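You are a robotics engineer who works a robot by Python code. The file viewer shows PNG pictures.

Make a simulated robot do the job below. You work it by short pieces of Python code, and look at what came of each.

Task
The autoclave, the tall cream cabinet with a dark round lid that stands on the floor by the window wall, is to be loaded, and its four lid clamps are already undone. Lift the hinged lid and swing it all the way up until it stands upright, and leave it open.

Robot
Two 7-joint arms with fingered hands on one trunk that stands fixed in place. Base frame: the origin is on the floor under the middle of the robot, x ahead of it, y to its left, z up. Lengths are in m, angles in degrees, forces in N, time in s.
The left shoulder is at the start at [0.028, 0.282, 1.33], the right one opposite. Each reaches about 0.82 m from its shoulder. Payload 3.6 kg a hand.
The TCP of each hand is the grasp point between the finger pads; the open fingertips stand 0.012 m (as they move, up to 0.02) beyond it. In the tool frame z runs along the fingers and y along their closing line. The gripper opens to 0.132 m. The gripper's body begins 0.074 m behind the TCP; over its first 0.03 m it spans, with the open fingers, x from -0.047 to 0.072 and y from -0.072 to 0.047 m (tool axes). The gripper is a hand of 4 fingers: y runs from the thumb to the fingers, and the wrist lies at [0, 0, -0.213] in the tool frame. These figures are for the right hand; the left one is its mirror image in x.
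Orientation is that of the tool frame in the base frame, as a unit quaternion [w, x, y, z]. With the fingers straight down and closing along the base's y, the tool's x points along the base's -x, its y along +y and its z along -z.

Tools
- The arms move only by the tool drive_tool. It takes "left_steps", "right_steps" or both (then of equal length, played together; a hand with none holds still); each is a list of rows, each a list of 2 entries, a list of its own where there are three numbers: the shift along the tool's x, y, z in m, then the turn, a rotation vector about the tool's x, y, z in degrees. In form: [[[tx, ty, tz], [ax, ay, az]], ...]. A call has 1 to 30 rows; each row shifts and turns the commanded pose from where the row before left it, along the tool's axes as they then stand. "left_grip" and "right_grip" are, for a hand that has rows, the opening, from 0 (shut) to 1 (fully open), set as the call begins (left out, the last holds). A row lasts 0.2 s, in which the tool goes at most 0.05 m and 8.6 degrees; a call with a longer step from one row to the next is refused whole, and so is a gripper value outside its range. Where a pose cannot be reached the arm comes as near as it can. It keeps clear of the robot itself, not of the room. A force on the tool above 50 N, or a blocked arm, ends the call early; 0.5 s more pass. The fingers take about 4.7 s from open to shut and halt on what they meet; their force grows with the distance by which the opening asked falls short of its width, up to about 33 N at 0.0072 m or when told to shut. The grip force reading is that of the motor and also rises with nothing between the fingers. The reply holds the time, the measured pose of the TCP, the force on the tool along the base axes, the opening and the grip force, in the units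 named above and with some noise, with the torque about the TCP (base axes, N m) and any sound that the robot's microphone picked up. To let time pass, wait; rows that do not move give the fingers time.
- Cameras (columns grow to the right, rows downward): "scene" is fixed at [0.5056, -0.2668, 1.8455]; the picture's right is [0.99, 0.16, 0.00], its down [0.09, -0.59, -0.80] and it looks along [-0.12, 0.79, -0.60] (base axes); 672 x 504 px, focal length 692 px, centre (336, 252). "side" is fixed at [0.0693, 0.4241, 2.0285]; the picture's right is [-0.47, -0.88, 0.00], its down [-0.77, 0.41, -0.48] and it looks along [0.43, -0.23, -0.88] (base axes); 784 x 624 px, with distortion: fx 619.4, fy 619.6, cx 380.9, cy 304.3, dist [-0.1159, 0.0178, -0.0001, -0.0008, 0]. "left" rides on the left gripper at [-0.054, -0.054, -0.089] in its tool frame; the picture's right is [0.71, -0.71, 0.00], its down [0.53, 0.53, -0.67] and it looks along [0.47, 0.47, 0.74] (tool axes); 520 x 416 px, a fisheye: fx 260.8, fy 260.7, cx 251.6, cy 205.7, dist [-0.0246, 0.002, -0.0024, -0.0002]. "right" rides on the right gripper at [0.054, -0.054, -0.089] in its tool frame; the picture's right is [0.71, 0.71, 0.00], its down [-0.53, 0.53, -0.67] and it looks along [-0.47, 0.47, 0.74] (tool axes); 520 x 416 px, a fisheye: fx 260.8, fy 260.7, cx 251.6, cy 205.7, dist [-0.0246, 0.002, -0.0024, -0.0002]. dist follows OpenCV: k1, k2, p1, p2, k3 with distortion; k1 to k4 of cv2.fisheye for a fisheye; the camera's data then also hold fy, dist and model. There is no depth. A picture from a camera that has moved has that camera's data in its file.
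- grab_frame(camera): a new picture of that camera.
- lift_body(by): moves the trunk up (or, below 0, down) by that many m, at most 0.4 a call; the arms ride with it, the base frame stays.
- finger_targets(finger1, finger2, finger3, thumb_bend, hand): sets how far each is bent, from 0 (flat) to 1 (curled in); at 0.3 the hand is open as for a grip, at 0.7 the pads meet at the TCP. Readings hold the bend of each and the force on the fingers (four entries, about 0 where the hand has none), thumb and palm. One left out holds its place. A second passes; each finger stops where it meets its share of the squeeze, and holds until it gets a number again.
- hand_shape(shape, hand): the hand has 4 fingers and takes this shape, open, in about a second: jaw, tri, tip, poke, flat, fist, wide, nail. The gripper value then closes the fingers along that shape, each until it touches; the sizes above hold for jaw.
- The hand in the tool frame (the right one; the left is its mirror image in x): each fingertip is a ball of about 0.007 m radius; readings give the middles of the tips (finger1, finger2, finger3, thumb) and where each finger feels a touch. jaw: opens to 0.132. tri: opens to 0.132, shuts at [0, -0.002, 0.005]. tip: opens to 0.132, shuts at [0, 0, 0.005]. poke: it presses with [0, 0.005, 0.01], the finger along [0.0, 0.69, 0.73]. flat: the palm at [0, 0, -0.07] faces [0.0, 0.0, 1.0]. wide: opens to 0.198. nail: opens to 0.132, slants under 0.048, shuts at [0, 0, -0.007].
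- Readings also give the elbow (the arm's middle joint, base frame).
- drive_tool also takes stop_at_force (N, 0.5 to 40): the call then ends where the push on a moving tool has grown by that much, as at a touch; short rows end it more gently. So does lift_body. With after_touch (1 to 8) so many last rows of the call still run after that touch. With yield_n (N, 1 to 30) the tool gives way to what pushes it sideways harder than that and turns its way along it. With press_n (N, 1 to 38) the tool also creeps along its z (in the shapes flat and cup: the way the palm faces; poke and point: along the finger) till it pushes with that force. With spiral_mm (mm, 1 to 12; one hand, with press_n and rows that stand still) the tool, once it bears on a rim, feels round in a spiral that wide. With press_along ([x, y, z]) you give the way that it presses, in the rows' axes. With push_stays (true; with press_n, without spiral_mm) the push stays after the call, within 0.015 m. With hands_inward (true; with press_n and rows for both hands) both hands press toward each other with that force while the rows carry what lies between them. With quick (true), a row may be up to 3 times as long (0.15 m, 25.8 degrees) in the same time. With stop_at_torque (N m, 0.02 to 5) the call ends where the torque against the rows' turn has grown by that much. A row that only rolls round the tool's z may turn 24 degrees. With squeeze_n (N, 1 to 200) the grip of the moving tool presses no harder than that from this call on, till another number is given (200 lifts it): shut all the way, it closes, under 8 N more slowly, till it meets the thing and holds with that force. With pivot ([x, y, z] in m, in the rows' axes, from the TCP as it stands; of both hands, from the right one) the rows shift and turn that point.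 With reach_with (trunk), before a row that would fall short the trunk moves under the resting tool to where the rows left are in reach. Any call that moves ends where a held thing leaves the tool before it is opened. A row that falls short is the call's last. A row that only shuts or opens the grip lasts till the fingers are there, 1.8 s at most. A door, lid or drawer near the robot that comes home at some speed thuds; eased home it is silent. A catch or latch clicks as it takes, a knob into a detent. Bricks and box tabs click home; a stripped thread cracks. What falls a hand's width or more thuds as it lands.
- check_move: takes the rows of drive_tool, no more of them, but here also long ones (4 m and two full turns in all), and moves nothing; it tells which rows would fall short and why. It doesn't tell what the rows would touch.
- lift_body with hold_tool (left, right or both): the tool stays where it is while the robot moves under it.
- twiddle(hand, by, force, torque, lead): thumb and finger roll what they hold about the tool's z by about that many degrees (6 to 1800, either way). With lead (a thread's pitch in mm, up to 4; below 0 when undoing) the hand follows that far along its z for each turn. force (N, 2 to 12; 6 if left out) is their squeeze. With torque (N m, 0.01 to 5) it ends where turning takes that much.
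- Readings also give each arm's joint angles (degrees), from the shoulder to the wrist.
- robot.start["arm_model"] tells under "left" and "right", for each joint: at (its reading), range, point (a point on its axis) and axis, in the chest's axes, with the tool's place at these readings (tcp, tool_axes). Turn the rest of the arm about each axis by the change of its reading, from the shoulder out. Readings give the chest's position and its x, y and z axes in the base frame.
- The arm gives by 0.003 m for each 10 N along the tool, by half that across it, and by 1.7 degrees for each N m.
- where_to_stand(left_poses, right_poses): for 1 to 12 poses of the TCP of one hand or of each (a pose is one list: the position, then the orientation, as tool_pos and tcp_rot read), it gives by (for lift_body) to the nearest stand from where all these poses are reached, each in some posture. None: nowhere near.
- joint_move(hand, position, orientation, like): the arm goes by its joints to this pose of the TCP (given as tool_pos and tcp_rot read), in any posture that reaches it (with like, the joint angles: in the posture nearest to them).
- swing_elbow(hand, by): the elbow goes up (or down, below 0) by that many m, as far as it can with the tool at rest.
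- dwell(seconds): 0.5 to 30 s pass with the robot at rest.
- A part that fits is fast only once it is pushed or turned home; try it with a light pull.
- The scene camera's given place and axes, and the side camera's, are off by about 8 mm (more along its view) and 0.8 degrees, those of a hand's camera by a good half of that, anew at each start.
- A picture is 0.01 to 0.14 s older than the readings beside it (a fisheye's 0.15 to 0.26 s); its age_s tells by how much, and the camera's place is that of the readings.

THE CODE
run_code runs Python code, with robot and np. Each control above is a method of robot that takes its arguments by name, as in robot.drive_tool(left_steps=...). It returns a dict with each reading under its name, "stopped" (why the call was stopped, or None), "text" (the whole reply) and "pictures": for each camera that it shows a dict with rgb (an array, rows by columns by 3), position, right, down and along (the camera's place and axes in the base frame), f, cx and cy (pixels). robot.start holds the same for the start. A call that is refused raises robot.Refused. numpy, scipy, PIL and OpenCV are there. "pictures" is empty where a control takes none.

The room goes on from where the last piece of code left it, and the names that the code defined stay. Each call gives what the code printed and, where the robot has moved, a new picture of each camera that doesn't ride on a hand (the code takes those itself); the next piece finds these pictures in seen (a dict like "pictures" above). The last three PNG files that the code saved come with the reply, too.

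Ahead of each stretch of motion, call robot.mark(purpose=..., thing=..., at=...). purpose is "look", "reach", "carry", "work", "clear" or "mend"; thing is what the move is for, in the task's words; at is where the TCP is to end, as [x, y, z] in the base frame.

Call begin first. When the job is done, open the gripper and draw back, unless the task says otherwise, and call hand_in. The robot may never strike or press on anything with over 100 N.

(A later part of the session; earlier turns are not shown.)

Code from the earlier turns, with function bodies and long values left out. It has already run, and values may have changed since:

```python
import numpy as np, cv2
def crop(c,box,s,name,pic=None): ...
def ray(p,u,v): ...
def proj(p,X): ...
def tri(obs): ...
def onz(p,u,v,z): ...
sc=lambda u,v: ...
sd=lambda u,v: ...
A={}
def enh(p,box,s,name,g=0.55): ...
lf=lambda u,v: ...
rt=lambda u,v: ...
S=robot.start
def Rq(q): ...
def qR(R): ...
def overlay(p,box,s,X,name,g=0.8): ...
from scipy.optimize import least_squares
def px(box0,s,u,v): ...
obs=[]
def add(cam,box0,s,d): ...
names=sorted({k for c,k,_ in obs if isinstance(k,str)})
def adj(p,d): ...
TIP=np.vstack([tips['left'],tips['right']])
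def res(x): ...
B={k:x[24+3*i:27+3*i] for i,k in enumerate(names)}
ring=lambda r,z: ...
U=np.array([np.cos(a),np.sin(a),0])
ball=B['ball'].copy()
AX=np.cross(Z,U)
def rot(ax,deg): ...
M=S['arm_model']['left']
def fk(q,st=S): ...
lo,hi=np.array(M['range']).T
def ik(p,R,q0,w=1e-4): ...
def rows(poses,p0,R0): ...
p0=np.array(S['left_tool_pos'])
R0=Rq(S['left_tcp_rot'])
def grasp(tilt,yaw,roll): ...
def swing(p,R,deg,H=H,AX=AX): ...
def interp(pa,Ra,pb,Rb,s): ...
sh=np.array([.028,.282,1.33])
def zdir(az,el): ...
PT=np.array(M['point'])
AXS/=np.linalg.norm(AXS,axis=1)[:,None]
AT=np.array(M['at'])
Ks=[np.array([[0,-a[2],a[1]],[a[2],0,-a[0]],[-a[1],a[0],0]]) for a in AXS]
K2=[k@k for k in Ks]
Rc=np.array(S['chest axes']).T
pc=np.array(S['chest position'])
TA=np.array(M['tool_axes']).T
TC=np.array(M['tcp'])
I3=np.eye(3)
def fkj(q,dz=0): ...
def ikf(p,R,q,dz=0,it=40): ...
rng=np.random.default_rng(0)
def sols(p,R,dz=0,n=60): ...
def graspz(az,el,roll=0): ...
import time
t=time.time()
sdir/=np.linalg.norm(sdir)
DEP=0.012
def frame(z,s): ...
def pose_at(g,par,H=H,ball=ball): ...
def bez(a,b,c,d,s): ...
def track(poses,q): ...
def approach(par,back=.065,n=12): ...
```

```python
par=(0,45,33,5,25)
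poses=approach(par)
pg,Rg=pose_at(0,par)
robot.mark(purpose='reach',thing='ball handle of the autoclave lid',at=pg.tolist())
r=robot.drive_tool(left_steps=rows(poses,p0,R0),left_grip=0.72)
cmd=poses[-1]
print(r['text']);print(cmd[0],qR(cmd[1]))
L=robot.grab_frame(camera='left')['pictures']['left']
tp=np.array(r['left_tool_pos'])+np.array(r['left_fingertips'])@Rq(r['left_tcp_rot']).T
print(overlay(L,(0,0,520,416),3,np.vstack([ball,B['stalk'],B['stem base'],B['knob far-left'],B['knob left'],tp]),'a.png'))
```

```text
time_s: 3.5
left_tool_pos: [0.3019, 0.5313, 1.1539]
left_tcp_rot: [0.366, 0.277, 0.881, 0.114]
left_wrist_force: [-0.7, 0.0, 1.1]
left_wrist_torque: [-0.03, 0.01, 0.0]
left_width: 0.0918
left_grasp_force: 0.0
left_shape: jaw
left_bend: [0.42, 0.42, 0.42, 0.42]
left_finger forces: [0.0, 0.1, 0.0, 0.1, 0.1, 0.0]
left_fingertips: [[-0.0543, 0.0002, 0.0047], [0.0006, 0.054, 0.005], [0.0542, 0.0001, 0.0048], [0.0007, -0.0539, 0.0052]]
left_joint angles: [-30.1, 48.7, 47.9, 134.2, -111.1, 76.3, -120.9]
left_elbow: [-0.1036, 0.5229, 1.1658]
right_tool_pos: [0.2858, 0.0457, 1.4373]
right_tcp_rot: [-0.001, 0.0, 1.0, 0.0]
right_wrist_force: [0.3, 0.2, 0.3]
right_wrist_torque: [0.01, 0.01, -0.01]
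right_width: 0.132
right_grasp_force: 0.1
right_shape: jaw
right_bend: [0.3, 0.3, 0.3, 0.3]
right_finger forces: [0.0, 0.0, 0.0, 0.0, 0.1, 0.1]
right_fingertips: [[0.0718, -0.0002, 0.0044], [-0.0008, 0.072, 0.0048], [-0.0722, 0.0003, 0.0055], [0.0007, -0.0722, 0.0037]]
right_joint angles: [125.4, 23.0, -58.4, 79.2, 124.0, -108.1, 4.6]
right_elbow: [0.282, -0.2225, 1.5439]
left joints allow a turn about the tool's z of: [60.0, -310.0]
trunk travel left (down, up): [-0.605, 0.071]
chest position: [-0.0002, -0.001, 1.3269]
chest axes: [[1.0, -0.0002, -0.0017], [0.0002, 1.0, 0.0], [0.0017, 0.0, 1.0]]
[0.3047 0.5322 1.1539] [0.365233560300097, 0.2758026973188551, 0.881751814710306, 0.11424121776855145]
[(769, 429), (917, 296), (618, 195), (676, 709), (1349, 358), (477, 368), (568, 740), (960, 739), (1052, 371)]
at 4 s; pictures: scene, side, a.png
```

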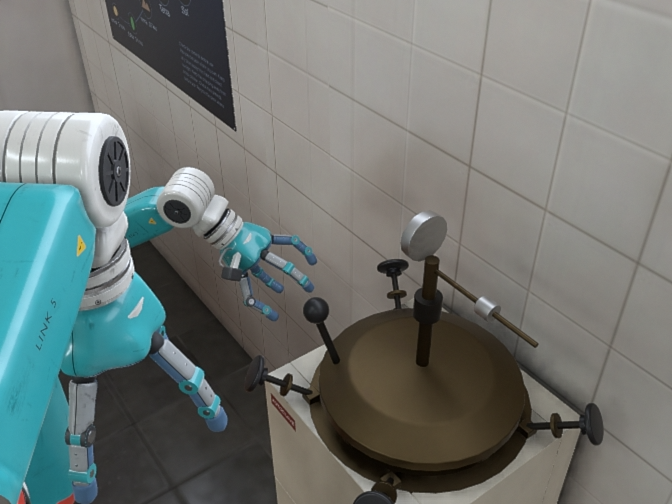

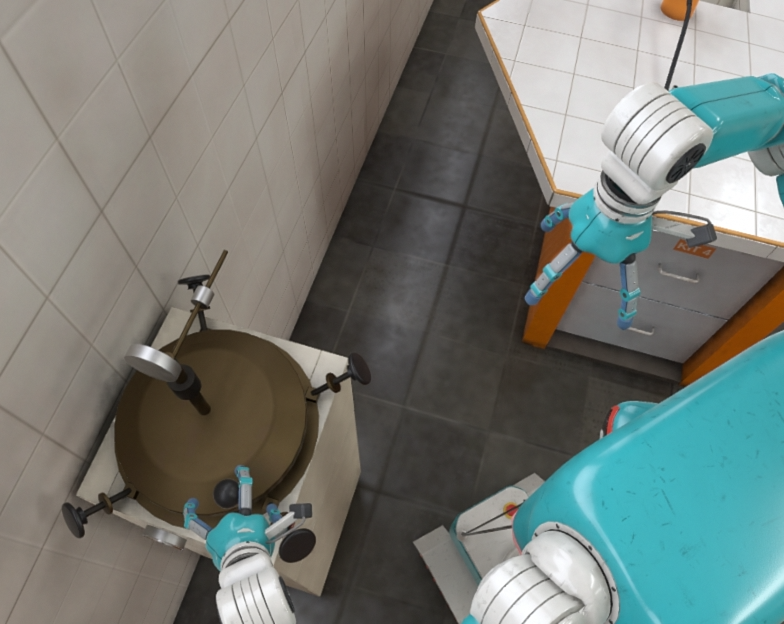

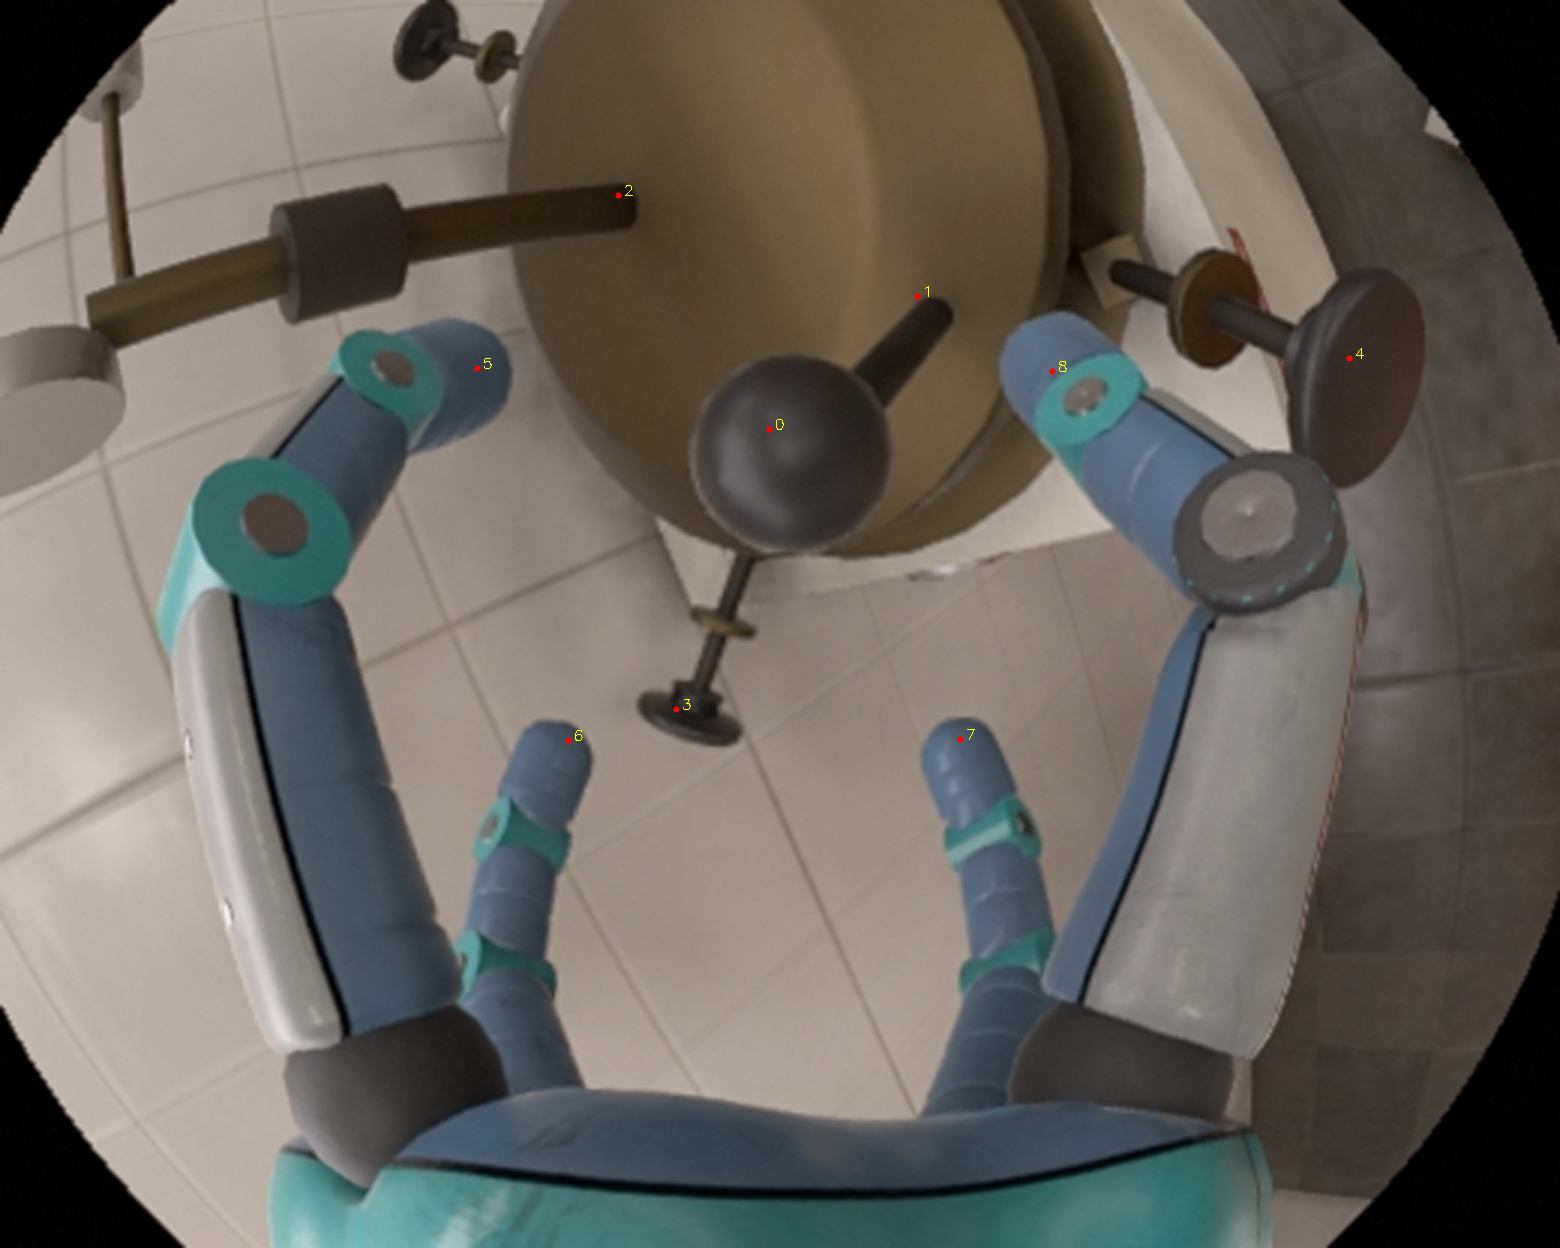

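```python
fr=[robot.grab_frame(camera='left') for i in range(5)]
print([ (f.get('left_tool_pos'),f['pictures']['left']['position']) for f in fr])
A['left2']=dict(fr[0]['pictures']['left'])
for k in ['position','right','down','along']: A['left2'][k]=np.mean([f['pictures']['left'][k] for f in fr],0)
add('left2',(0,0),3,{'ball':(791,453),'stalk':(934,316),'stem base':(625,206),'knob far-left':(689,716),'knob left':(1358,376),'washer left':(1213,308),'washer fl':(723,622),'washer r':(496,56),'knob right':(425,40),'lug left':(1118,271)})
cams=['scene','side','left','right','left2'];nc=6*len(cams)
def res(x):
    C={c:adj(A[c],x[6*i:6*i+6]) for i,c in enumerate(cams)}
    Xs={k:x[nc+3*i:nc+3+3*i] for i,k in enumerate(names)}
    r=[]
    for c,k,uv in obs:
        if isinstance(k,str): r+=list((proj(C[c],Xs[k])[0]-uv)/(0.4 if k=='ball' else 0.8))
        else: r+=list((proj(C[c],TIP[k])[0]-uv)/2.5)
    for i,c in enumerate(cams):
        f=1 if i<2 else .5
        r+=list(x[6*i:6*i+3]/(.006*f))+list(x[6*i+3:6*i+6]/(np.radians(.55)*f))
    return np.array(r)
sol=least_squares(res,np.r_[np.zeros(nc),np.concatenate([B[k] for k in names])],loss='soft_l1')
x=sol.x;D={c:x[6*i:6*i+6] for i,c in enumerate(cams)}
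for c in cams:print(c,D[c][:3],np.degrees(D[c][3:]))
B={k:x[nc+3*i:nc+3+3*i] for i,k in enumerate(names)}
for k in ['ball','stalk','stem base','rod end','gauge']:print(k,B[k])
C={c:adj(A[c],D[c]) for c in cams}
print('radius',np.linalg.norm(B['ball']-C['left2']['position'])*np.sin(33/260.8))
s1=adj(seen['scene'],D['scene']);s2=adj(seen['side'],D['side'])
overlay(s1,(200,200,360,380),6,np.vstack([tp,B['ball']]),'a.png')
overlay(s2,(160,440,330,600),6,np.vstack([tp,B['ball']]),'b.png');
```

```text
[(None, array([0.2496, 0.4558, 1.2275])), (None, array([0.2496, 0.4558, 1.2275])), (None, array([0.2496, 0.4558, 1.2275])), (None, array([0.2496, 0.4558, 1.2275])), (None, array([0.2496, 0.4558, 1.2275]))]
scene [-0.0027 -0.008   0.0141] [-0.6491  0.146  -0.1799]
side [ 0.0019  0.0013 -0.0024] [-0.1035  0.1481  0.1636]
left [ 0.0003 -0.0003 -0.0006] [-0.1358  0.0158  0.0147]
right [0.0001 0.0019 0.0039] [ 0.3571 -0.0686  0.1039]
left2 [ 0.0039 -0.0023 -0.0004] [ 0.2445  0.0787 -0.2662]
ball [0.3415 0.5341 1.1082]
stalk [0.3753 0.5271 1.0022]
stem base [0.5181 0.5267 1.0215]
rod end [0.6575 0.3864 1.2232]
gauge [0.5025 0.5404 1.2683]
radius 0.021264546608274617
at 4 s; pictures: a.png, b.png
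```

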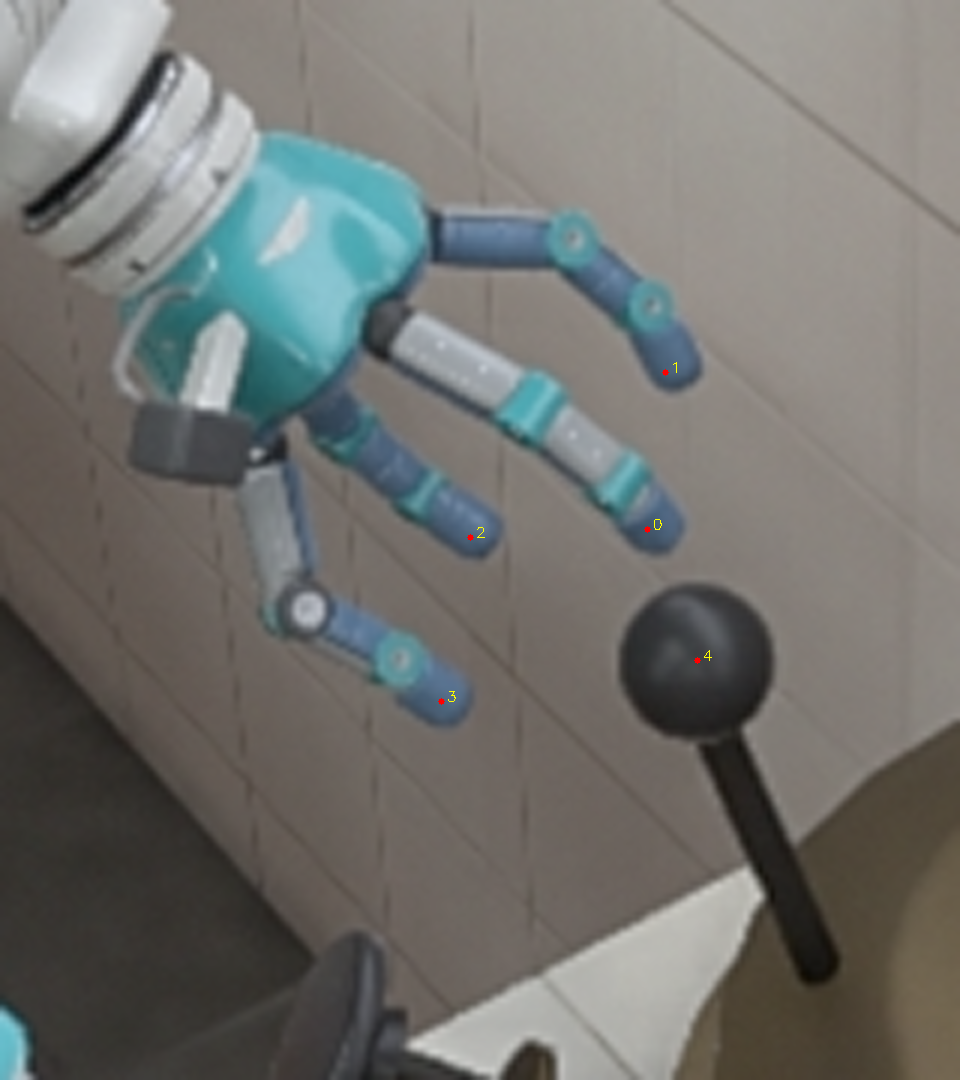

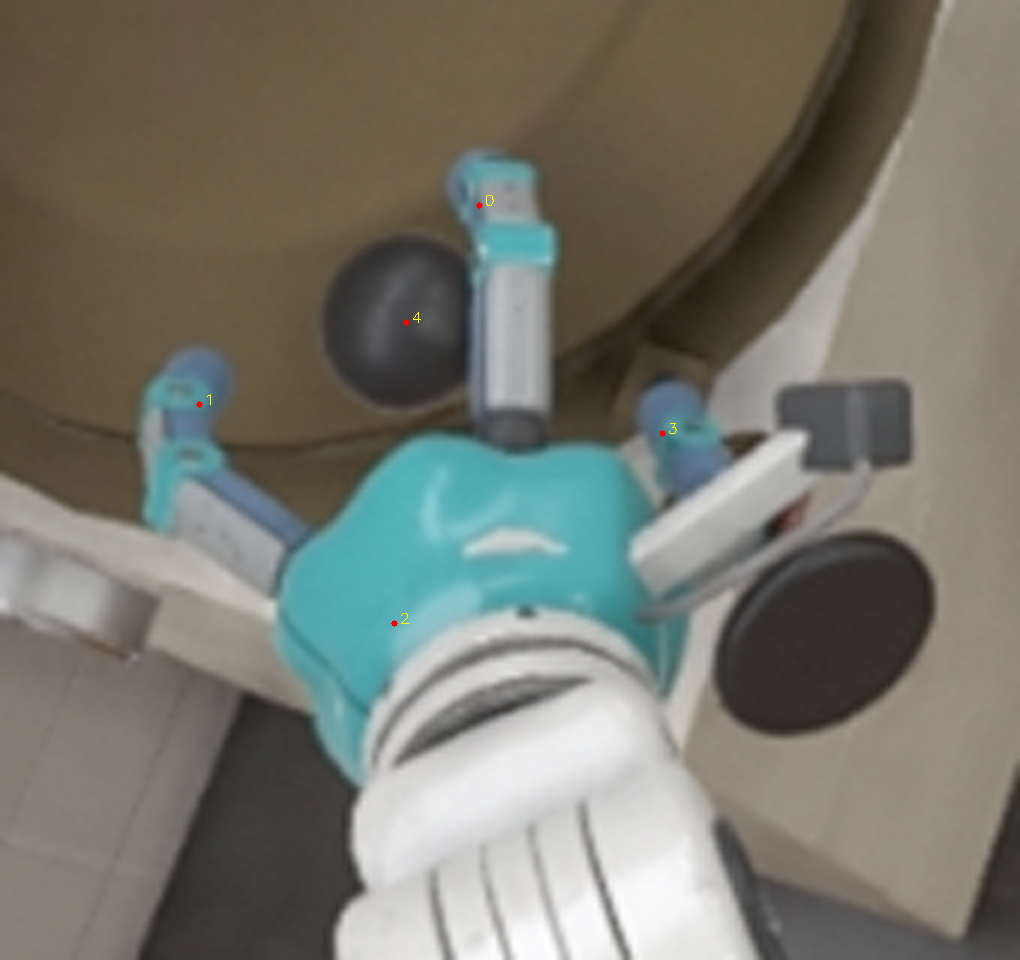

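```python
ball=np.array([0.3405,0.535,1.108]);DEP=0.018
H=B['stem base']+0.17*U;H[2]=0.972
def pose_at(g,par):
    az0,el0,az1,el1,g0=par
    s=np.clip((g-g0)/(95-g0),0,1.3)
    R=frame(zdir(az0+(az1-az0)*s,el0+(el1-el0)*s),sdir)
    return swing(ball+DEP*R[:,2],R,g,H)
pg,Rg=pose_at(0,par)
chk=robot.check_move(left_steps=rows([pose_at(g,par) for g in range(0,106,5)],*cmd))['text'];print(chk)
def show(r):
    print(r['stopped'],{k[5:]:r[k] for k in r if k.startswith('left_')},r['time_s'])
    print([l for l in r['text'].split('\n') if not l.startswith(('left_','right_','chest axes','time_s'))])
if chk.startswith('every row'):
    ps=[interp(*cmd,pg,Rg,s) for s in(.25,.55,.82,1)]
    r=robot.drive_tool(left_steps=rows(ps,*cmd),left_grip=0.55);cmd=ps[-1];show(r)
    L=robot.grab_frame(camera='left')['pictures']['left']
    print(overlay(L,(0,0,520,416),2,np.vstack([np.array(r['left_tool_pos'])-DEP*Rq(r['left_tcp_rot'])[:,2]]),'a.png'))
    if r['stopped'] is None and np.linalg.norm(r['left_wrist_force'])<4:
        r=robot.drive_tool(left_steps=[[[0,0,0],[0,0,0]]],left_grip=0.0,squeeze_n=25);show(r)
        L=robot.grab_frame(camera='left')['pictures']['left']
        print(overlay(L,(0,0,520,416),2,np.vstack([np.array(r['left_tool_pos'])-DEP*Rq(r['left_tcp_rot'])[:,2]]),'b.png'))
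```

```text
every row is in reach
left fingertips at the last pose, as now bent (base frame): [[0.737, 0.156, 1.19], [0.743, 0.163, 1.265], [0.689, 0.217, 1.265], [0.683, 0.21, 1.189]]
None {'tool_pos': [0.352, 0.5323, 1.0973], 'tcp_rot': [0.365, 0.277, 0.882, 0.112], 'wrist_force': [0.0, 0.2, -0.8], 'wrist_torque': [-0.01, 0.02, 0.01], 'width': 0.0672, 'grasp_force': 0.0, 'shape': 'jaw', 'bend': [0.51, 0.51, 0.51, 0.49], 'finger forces': [0.0, 0.0, 0.0, 0.0, 0.1, 0.1], 'fingertips': [[-0.0379, 0.0006, 0.0042], [0.0001, 0.0384, 0.0042], [0.0385, -0.0003, 0.0037], [-0.0004, -0.0413, 0.0045]], 'joint angles': [-23.0, 48.0, 33.2, 126.0, -121.2, 69.5, -122.3], 'elbow': [-0.0645, 0.5237, 1.1441]} 4.8
["left joints allow a turn about the tool's z of: [90.0, -340.0]", 'trunk travel left (down, up): [-0.605, 0.071]', 'chest position: [-0.0002, -0.001, 1.3269]']
[(519, 461)]
None {'tool_pos': [0.3573, 0.5335, 1.0946], 'tcp_rot': [0.363, 0.278, 0.882, 0.114], 'wrist_force': [13.5, 0.1, -1.4], 'mean force': [1.68, -0.16, 0.05], 'wrist_torque': [0.2, 0.0, -0.01], 'width': 0.026, 'grasp_force': 25.0, 'shape': 'jaw', 'bend': [0.7, 0.68, 0.62, 0.62], 'finger forces': [11.9, 11.0, 15.6, 0.0, 14.4, 0.0], 'fingertips': [[-0.0078, 0.0001, 0.003], [-0.0007, 0.0112, 0.0024], [0.0216, -0.0006, 0.0026], [-0.0001, -0.017, 0.0031]], 'touch': [[-0.0058, 0.0008, 0.0009], [0.0011, 0.0107, -0.0016], [0.0197, -0.0038, 0.002], [0.0015, -0.0182, -0.0062]], 'joint angles': [-22.6, 48.0, 32.6, 125.6, -121.8, 69.3, -122.3], 'elbow': [-0.0652, 0.5223, 1.1445]} 7.5
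["left joints allow a turn about the tool's z of: [90.0, -340.0]", 'trunk travel left (down, up): [-0.605, 0.071]', 'chest position: [0.0037, 0.0014, 1.3272]']
[(508, 461)]
at 7 s; pictures: scene, side, a.png, b.png
```

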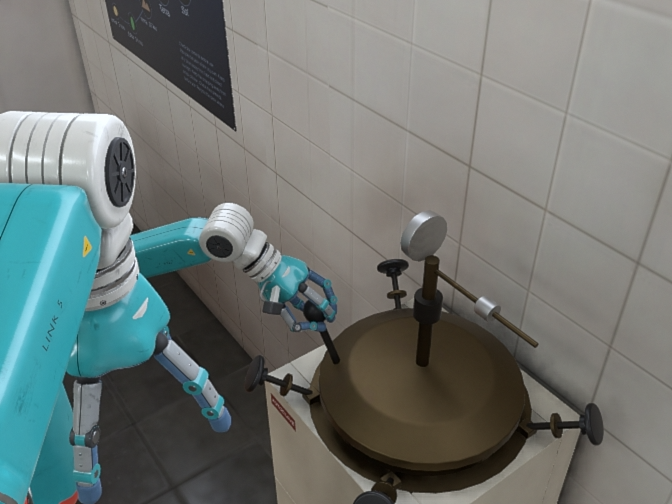

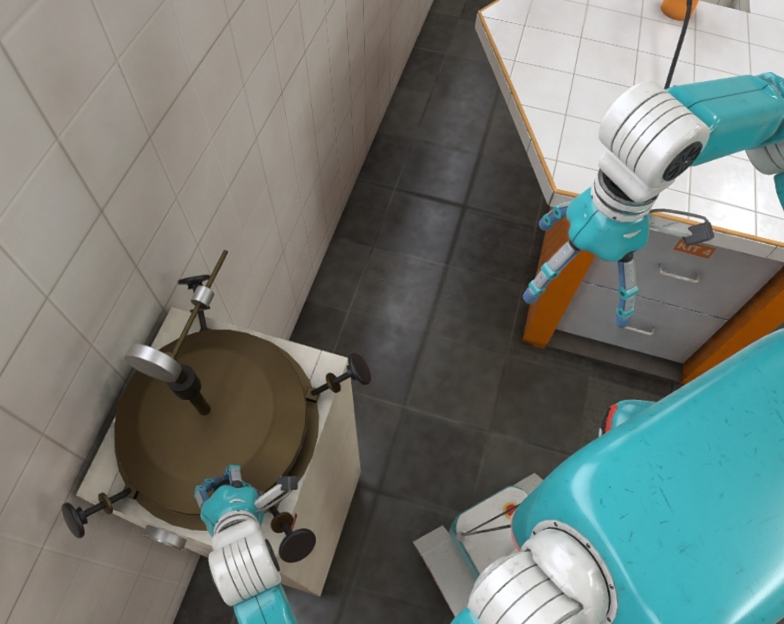

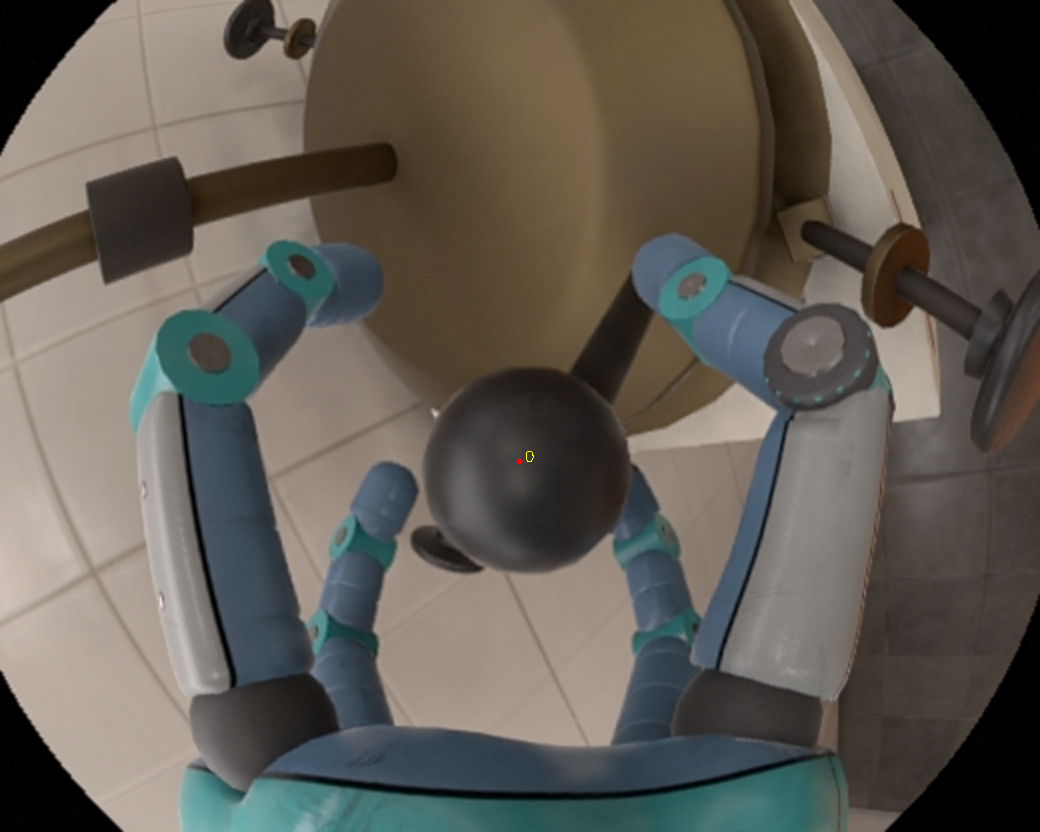

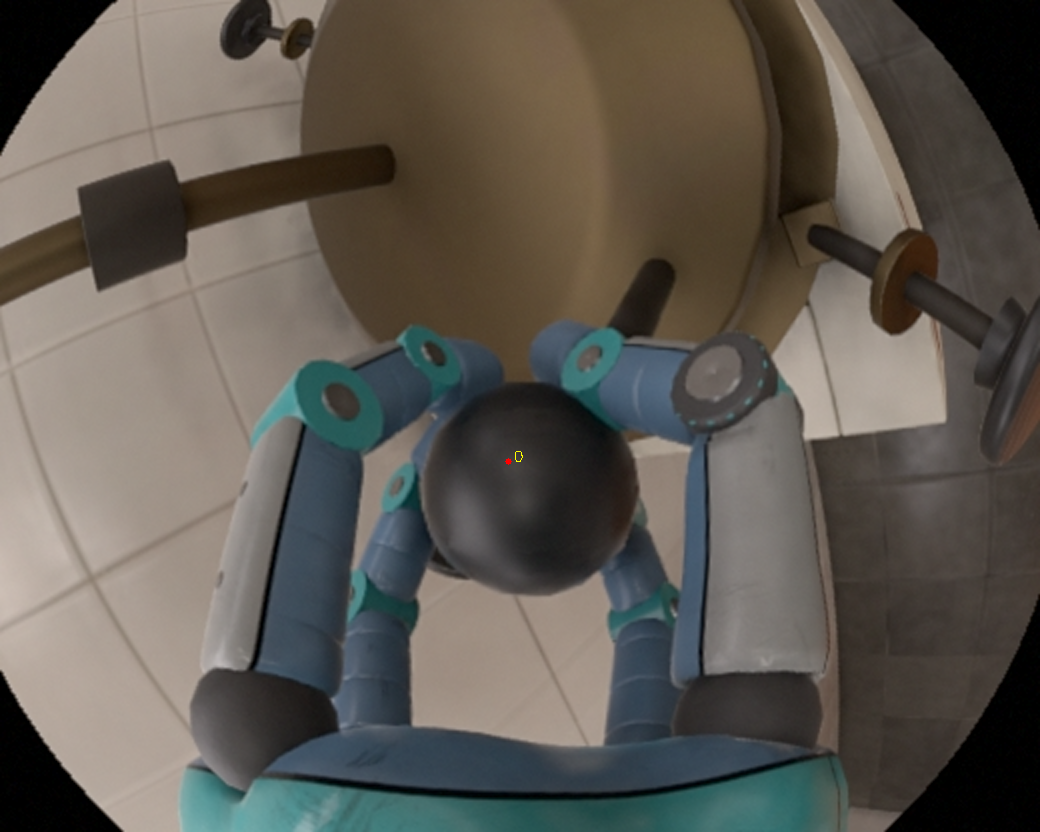

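```python
ref={c:seen[c] for c in seen}
robot.mark(purpose='work',thing='hinged lid of the autoclave',at=pose_at(90,par)[0].tolist())
ps=[pose_at(g,par) for g in(1,2,3,4)]
r=robot.drive_tool(left_steps=rows(ps,*cmd),stop_at_force=28);show(r)
if r['stopped'] is None:cmd=ps[-1]
def lidpts(g,H_=None):
    H_=H if H_ is None else H_
    X=np.vstack([B['ball'],B['stem base'],B['gauge'],B['weight'],B['rod end'],B['stalk'],ring(.17,.987)[::2]])
    return H_+(X-H_)@rot(AX,g).T
def look(g,b1=(220,150,672,504),b2=(60,170,460,570)):
    global cur
    cur={c:adj(robot.grab_frame(camera=c)['pictures'][c],D[c]) for c in['scene','side']}
    print(overlay(cur['scene'],b1,3,lidpts(g),'a.png')[:6]);print(overlay(cur['side'],b2,3,lidpts(g),'b.png')[:6])
    cur['left']=robot.grab_frame(camera='left')['pictures']['left'];overlay(cur['left'],(0,0,520,416),2,lidpts(g),'c.png')
look(3)
```

```text
stopped in row 4 (left hand): the force on the tool changed by as much as was asked; the commanded pose now lies on the row's line, as far along as the tool got {'tool_pos': [0.3643, 0.5318, 1.0908], 'tcp_rot': [0.339, 0.285, 0.888, 0.126], 'wrist_force': [9.1, 3.9, -4.3], 'wrist_torque': [0.3, -0.16, -0.05], 'width': 0.023, 'grasp_force': 25.0, 'shape': 'jaw', 'bend': [0.74, 0.72, 0.67, 0.63], 'finger forces': [0.1, 0.0, 30.2, 0.0, 21.6, 0.1], 'fingertips': [[-0.001, 0.0001, -0.0006], [-0.0004, 0.0069, 0.0001], [0.0156, 0.0001, 0.0011], [-0.0006, -0.0108, 0.0001]], 'touch': [None, None, [0.0192, -0.0029, -0.0031], [0.0009, -0.0191, -0.0146]], 'joint angles': [-20.5, 49.6, 30.0, 125.8, -125.2, 71.9, -119.8], 'elbow': [-0.0515, 0.5303, 1.1435]} 9.0
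["left joints allow a turn about the tool's z of: [90.0, -330.0]", 'trunk travel left (down, up): [-0.604, 0.072]', 'chest position: [0.0034, 0.0021, 1.3281]', "stopped in row 4 (left hand): the force on the tool changed by as much as was asked; the commanded pose now lies on the row's line, as far along as the tool got"]
[(295, 466), (612, 630), (636, 257), (825, 487), (973, 606), (351, 618)]
[(502, 949), (431, 709), (290, 539), (438, 355), (507, 226), (530, 941)]
at 9 s; pictures: scene, side, a.png, b.png, c.png
```

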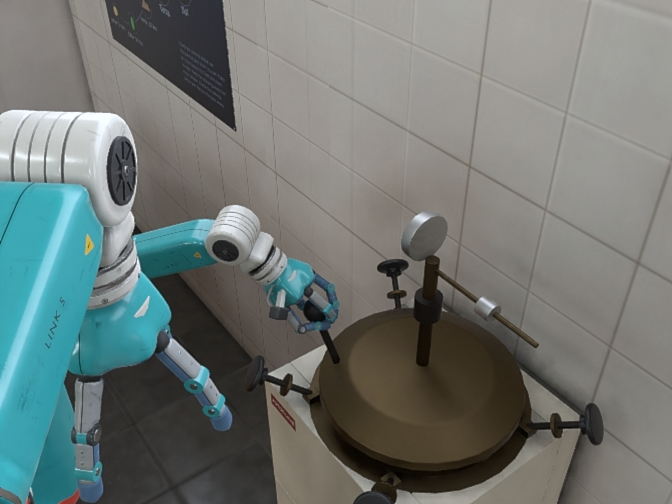

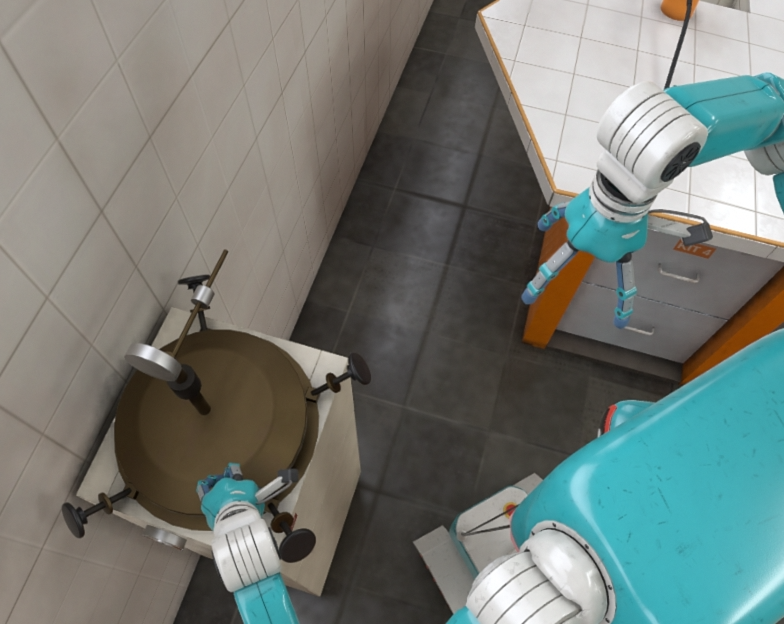

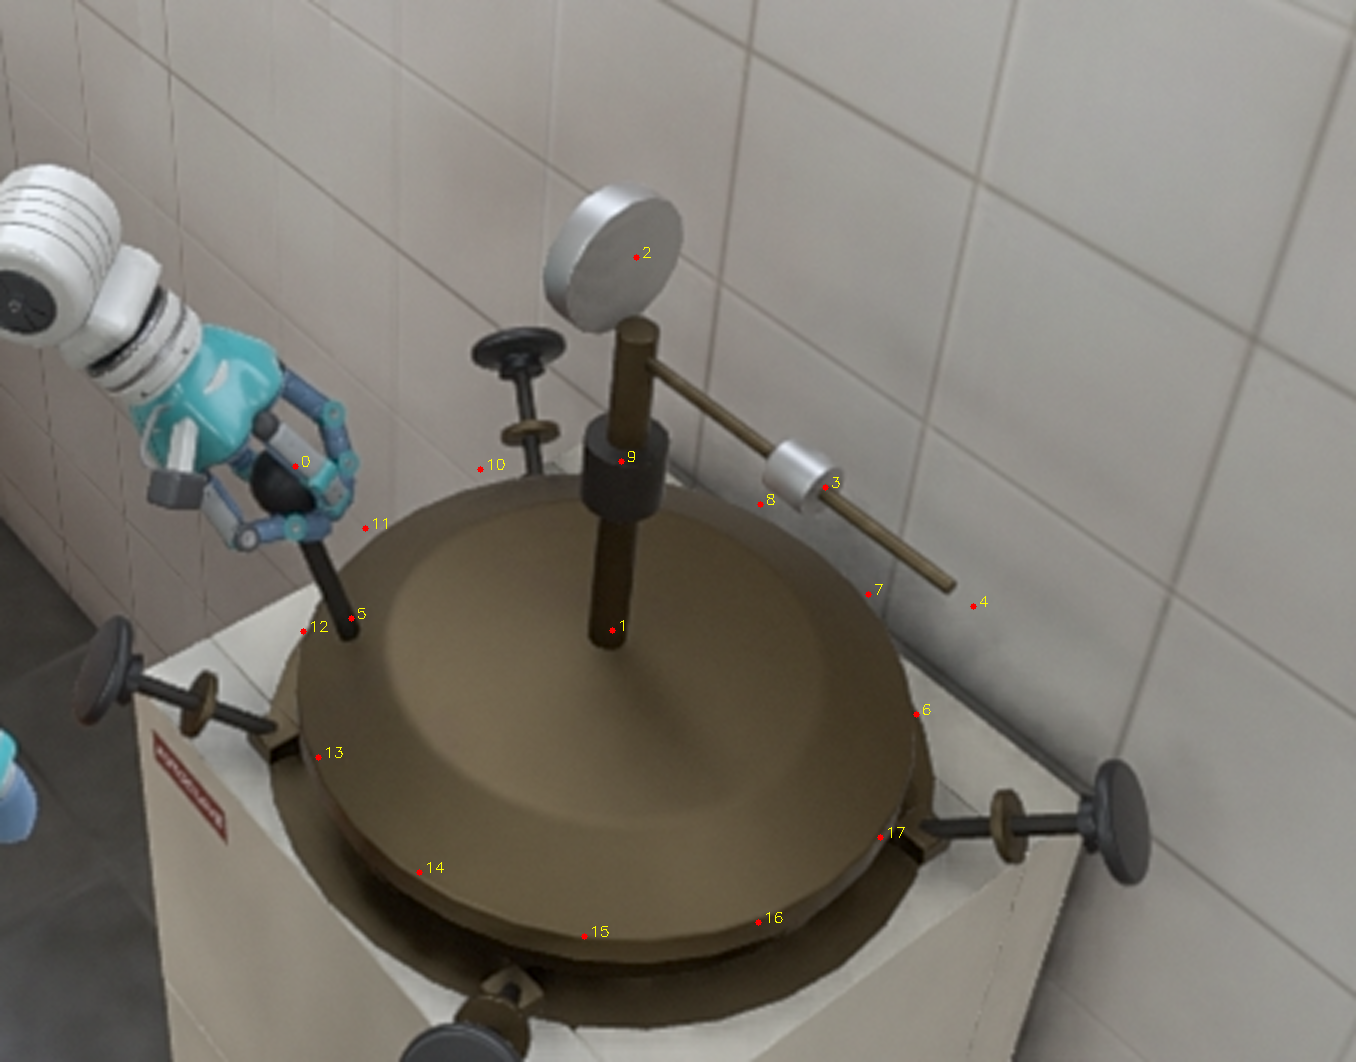

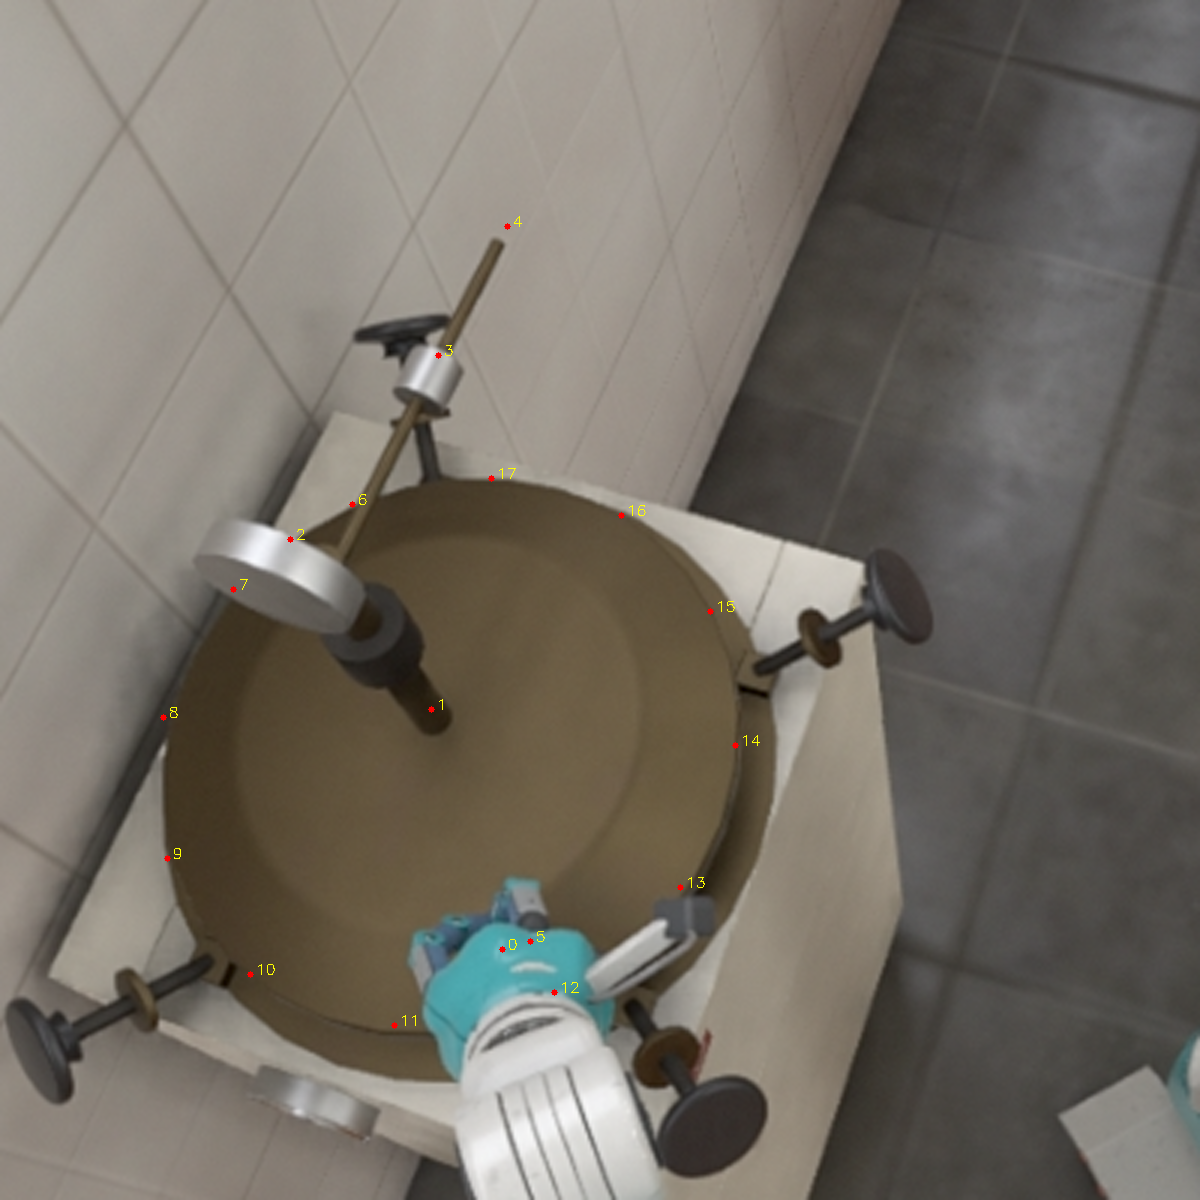

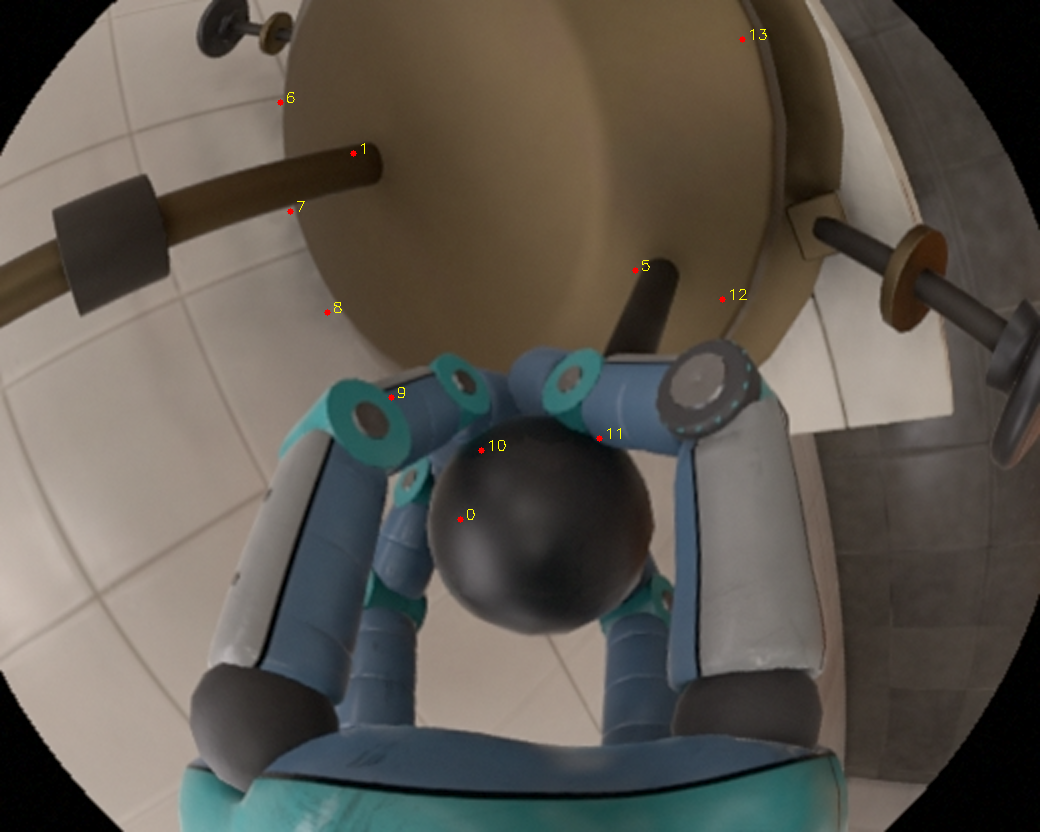

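```python
import re,json
def tipsat(sh_):
    t=robot.check_move(left_steps=[[list(sh_),[0,0,0]]])['text']
    return np.array(json.loads(re.search(r'base frame\): (\[\[.*\]\])',t).group(1)))
def getcmd(r):
    t0=tipsat([0,0,0]);Rm=np.array([(tipsat(e*1.0)-t0).mean(0) for e in np.eye(3)]).T
    u,_,vt=np.linalg.svd(Rm);Rm=u@vt
    return (t0-np.array(r['left_fingertips'])@Rm.T).mean(0),Rm
c2=getcmd(r);print(c2[0],qR(c2[1]))
for g in(0,3,4):print(g,pose_at(g,par)[0],qR(pose_at(g,par)[1]))
for c,box in [('scene',(400,205,545,350)),('side',(120,245,235,385))]:
    a=cv2.cvtColor(ref[c]['rgb'],cv2.COLOR_RGB2GRAY)[box[1]:box[3],box[0]:box[2]].astype(np.float32)
    b=cv2.cvtColor(cur[c]['rgb'],cv2.COLOR_RGB2GRAY)[box[1]:box[3],box[0]:box[2]].astype(np.float32)
    print(c,cv2.phaseCorrelate(a,b))
```

```text
[0.3591 0.5297 1.0953] [0.3392944340981714, 0.28442459772121315, 0.8881767281140209, 0.1229798147575447]
0 [0.3532 0.535  1.0953] [0.36523356030009707, 0.2758026973188551, 0.881751814710306, 0.11424121776855148]
3 [0.358  0.5301 1.1104] [0.34376101267746795, 0.28461543325317135, 0.8860334308551546, 0.125567434966696]
4 [0.3598 0.5284 1.1153] [0.33655041052205764, 0.28750995941479013, 0.8873258262737951, 0.12932409845913137]
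scene ((0.31286245855633865, 0.00899006723646778), 0.989842539469401)
side ((0.00020270732598248742, -0.42294427664322143), 0.9797018500389876)
at 9 s; pictures: scene, side
```

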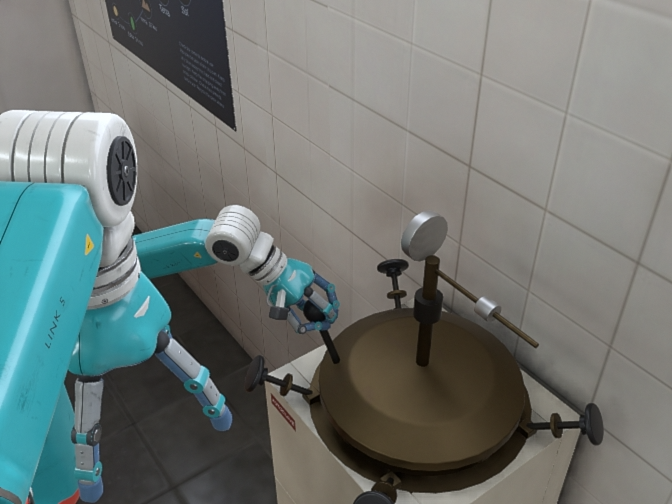

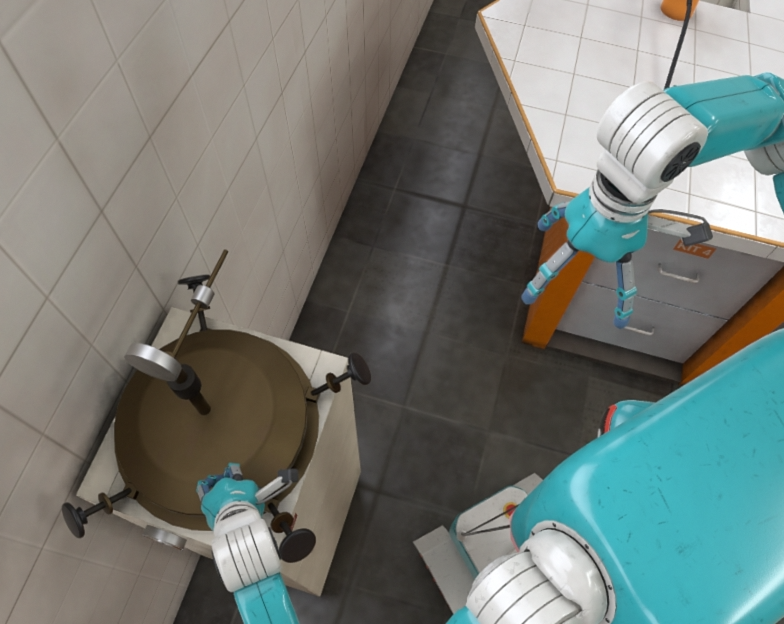

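```python
cmd=c2
Rm=Rq(r['left_tcp_rot']);print(Rm.T@(ball-np.array(r['left_tool_pos'])))
DEP=0.028
pe=pose_at(5,par)
ps=[interp(*cmd,*pe,s) for s in(.2,.4,.6,.8,1)]
r=robot.drive_tool(left_steps=rows(ps,*cmd),squeeze_n=200,left_grip=0.0);show(r)
if r['stopped'] is None:cmd=ps[-1]
print(cmd[0])
look(3)
```

```text
[ 0.0072 -0.0003 -0.0286]
None {'tool_pos': [0.3666, 0.5307, 1.0955], 'tcp_rot': [0.324, 0.288, 0.892, 0.131], 'wrist_force': [-4.4, 1.9, -28.5], 'wrist_torque': [0.16, -0.64, -0.08], 'width': 0.0225, 'grasp_force': 32.9, 'shape': 'jaw', 'bend': [0.75, 0.72, 0.67, 0.64], 'finger forces': [0.0, 0.0, 36.7, 0.0, 27.9, 0.0], 'fingertips': [[0.0006, -0.0006, -0.0004], [-0.0004, 0.0069, 0.0001], [0.0155, 0.0003, 0.0008], [-0.0002, -0.0108, 0.0005]], 'touch': [None, None, [0.0198, -0.0015, -0.0041], [0.0015, -0.019, -0.0156]], 'joint angles': [-19.0, 51.7, 28.9, 126.2, -125.7, 74.5, -117.7], 'elbow': [-0.0455, 0.5326, 1.1529]} 10.2
["left joints allow a turn about the tool's z of: [90.0, -330.0]", 'trunk travel left (down, up): [-0.604, 0.072]', 'chest position: [0.0014, 0.0032, 1.3266]']
[0.3682 0.527  1.1128]
[(295, 466), (612, 630), (636, 257), (825, 487), (973, 606), (351, 618)]
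[(502, 949), (431, 709), (290, 539), (438, 355), (507, 226), (530, 941)]
at 10 s; pictures: scene, side, a.png, b.png, c.png
```

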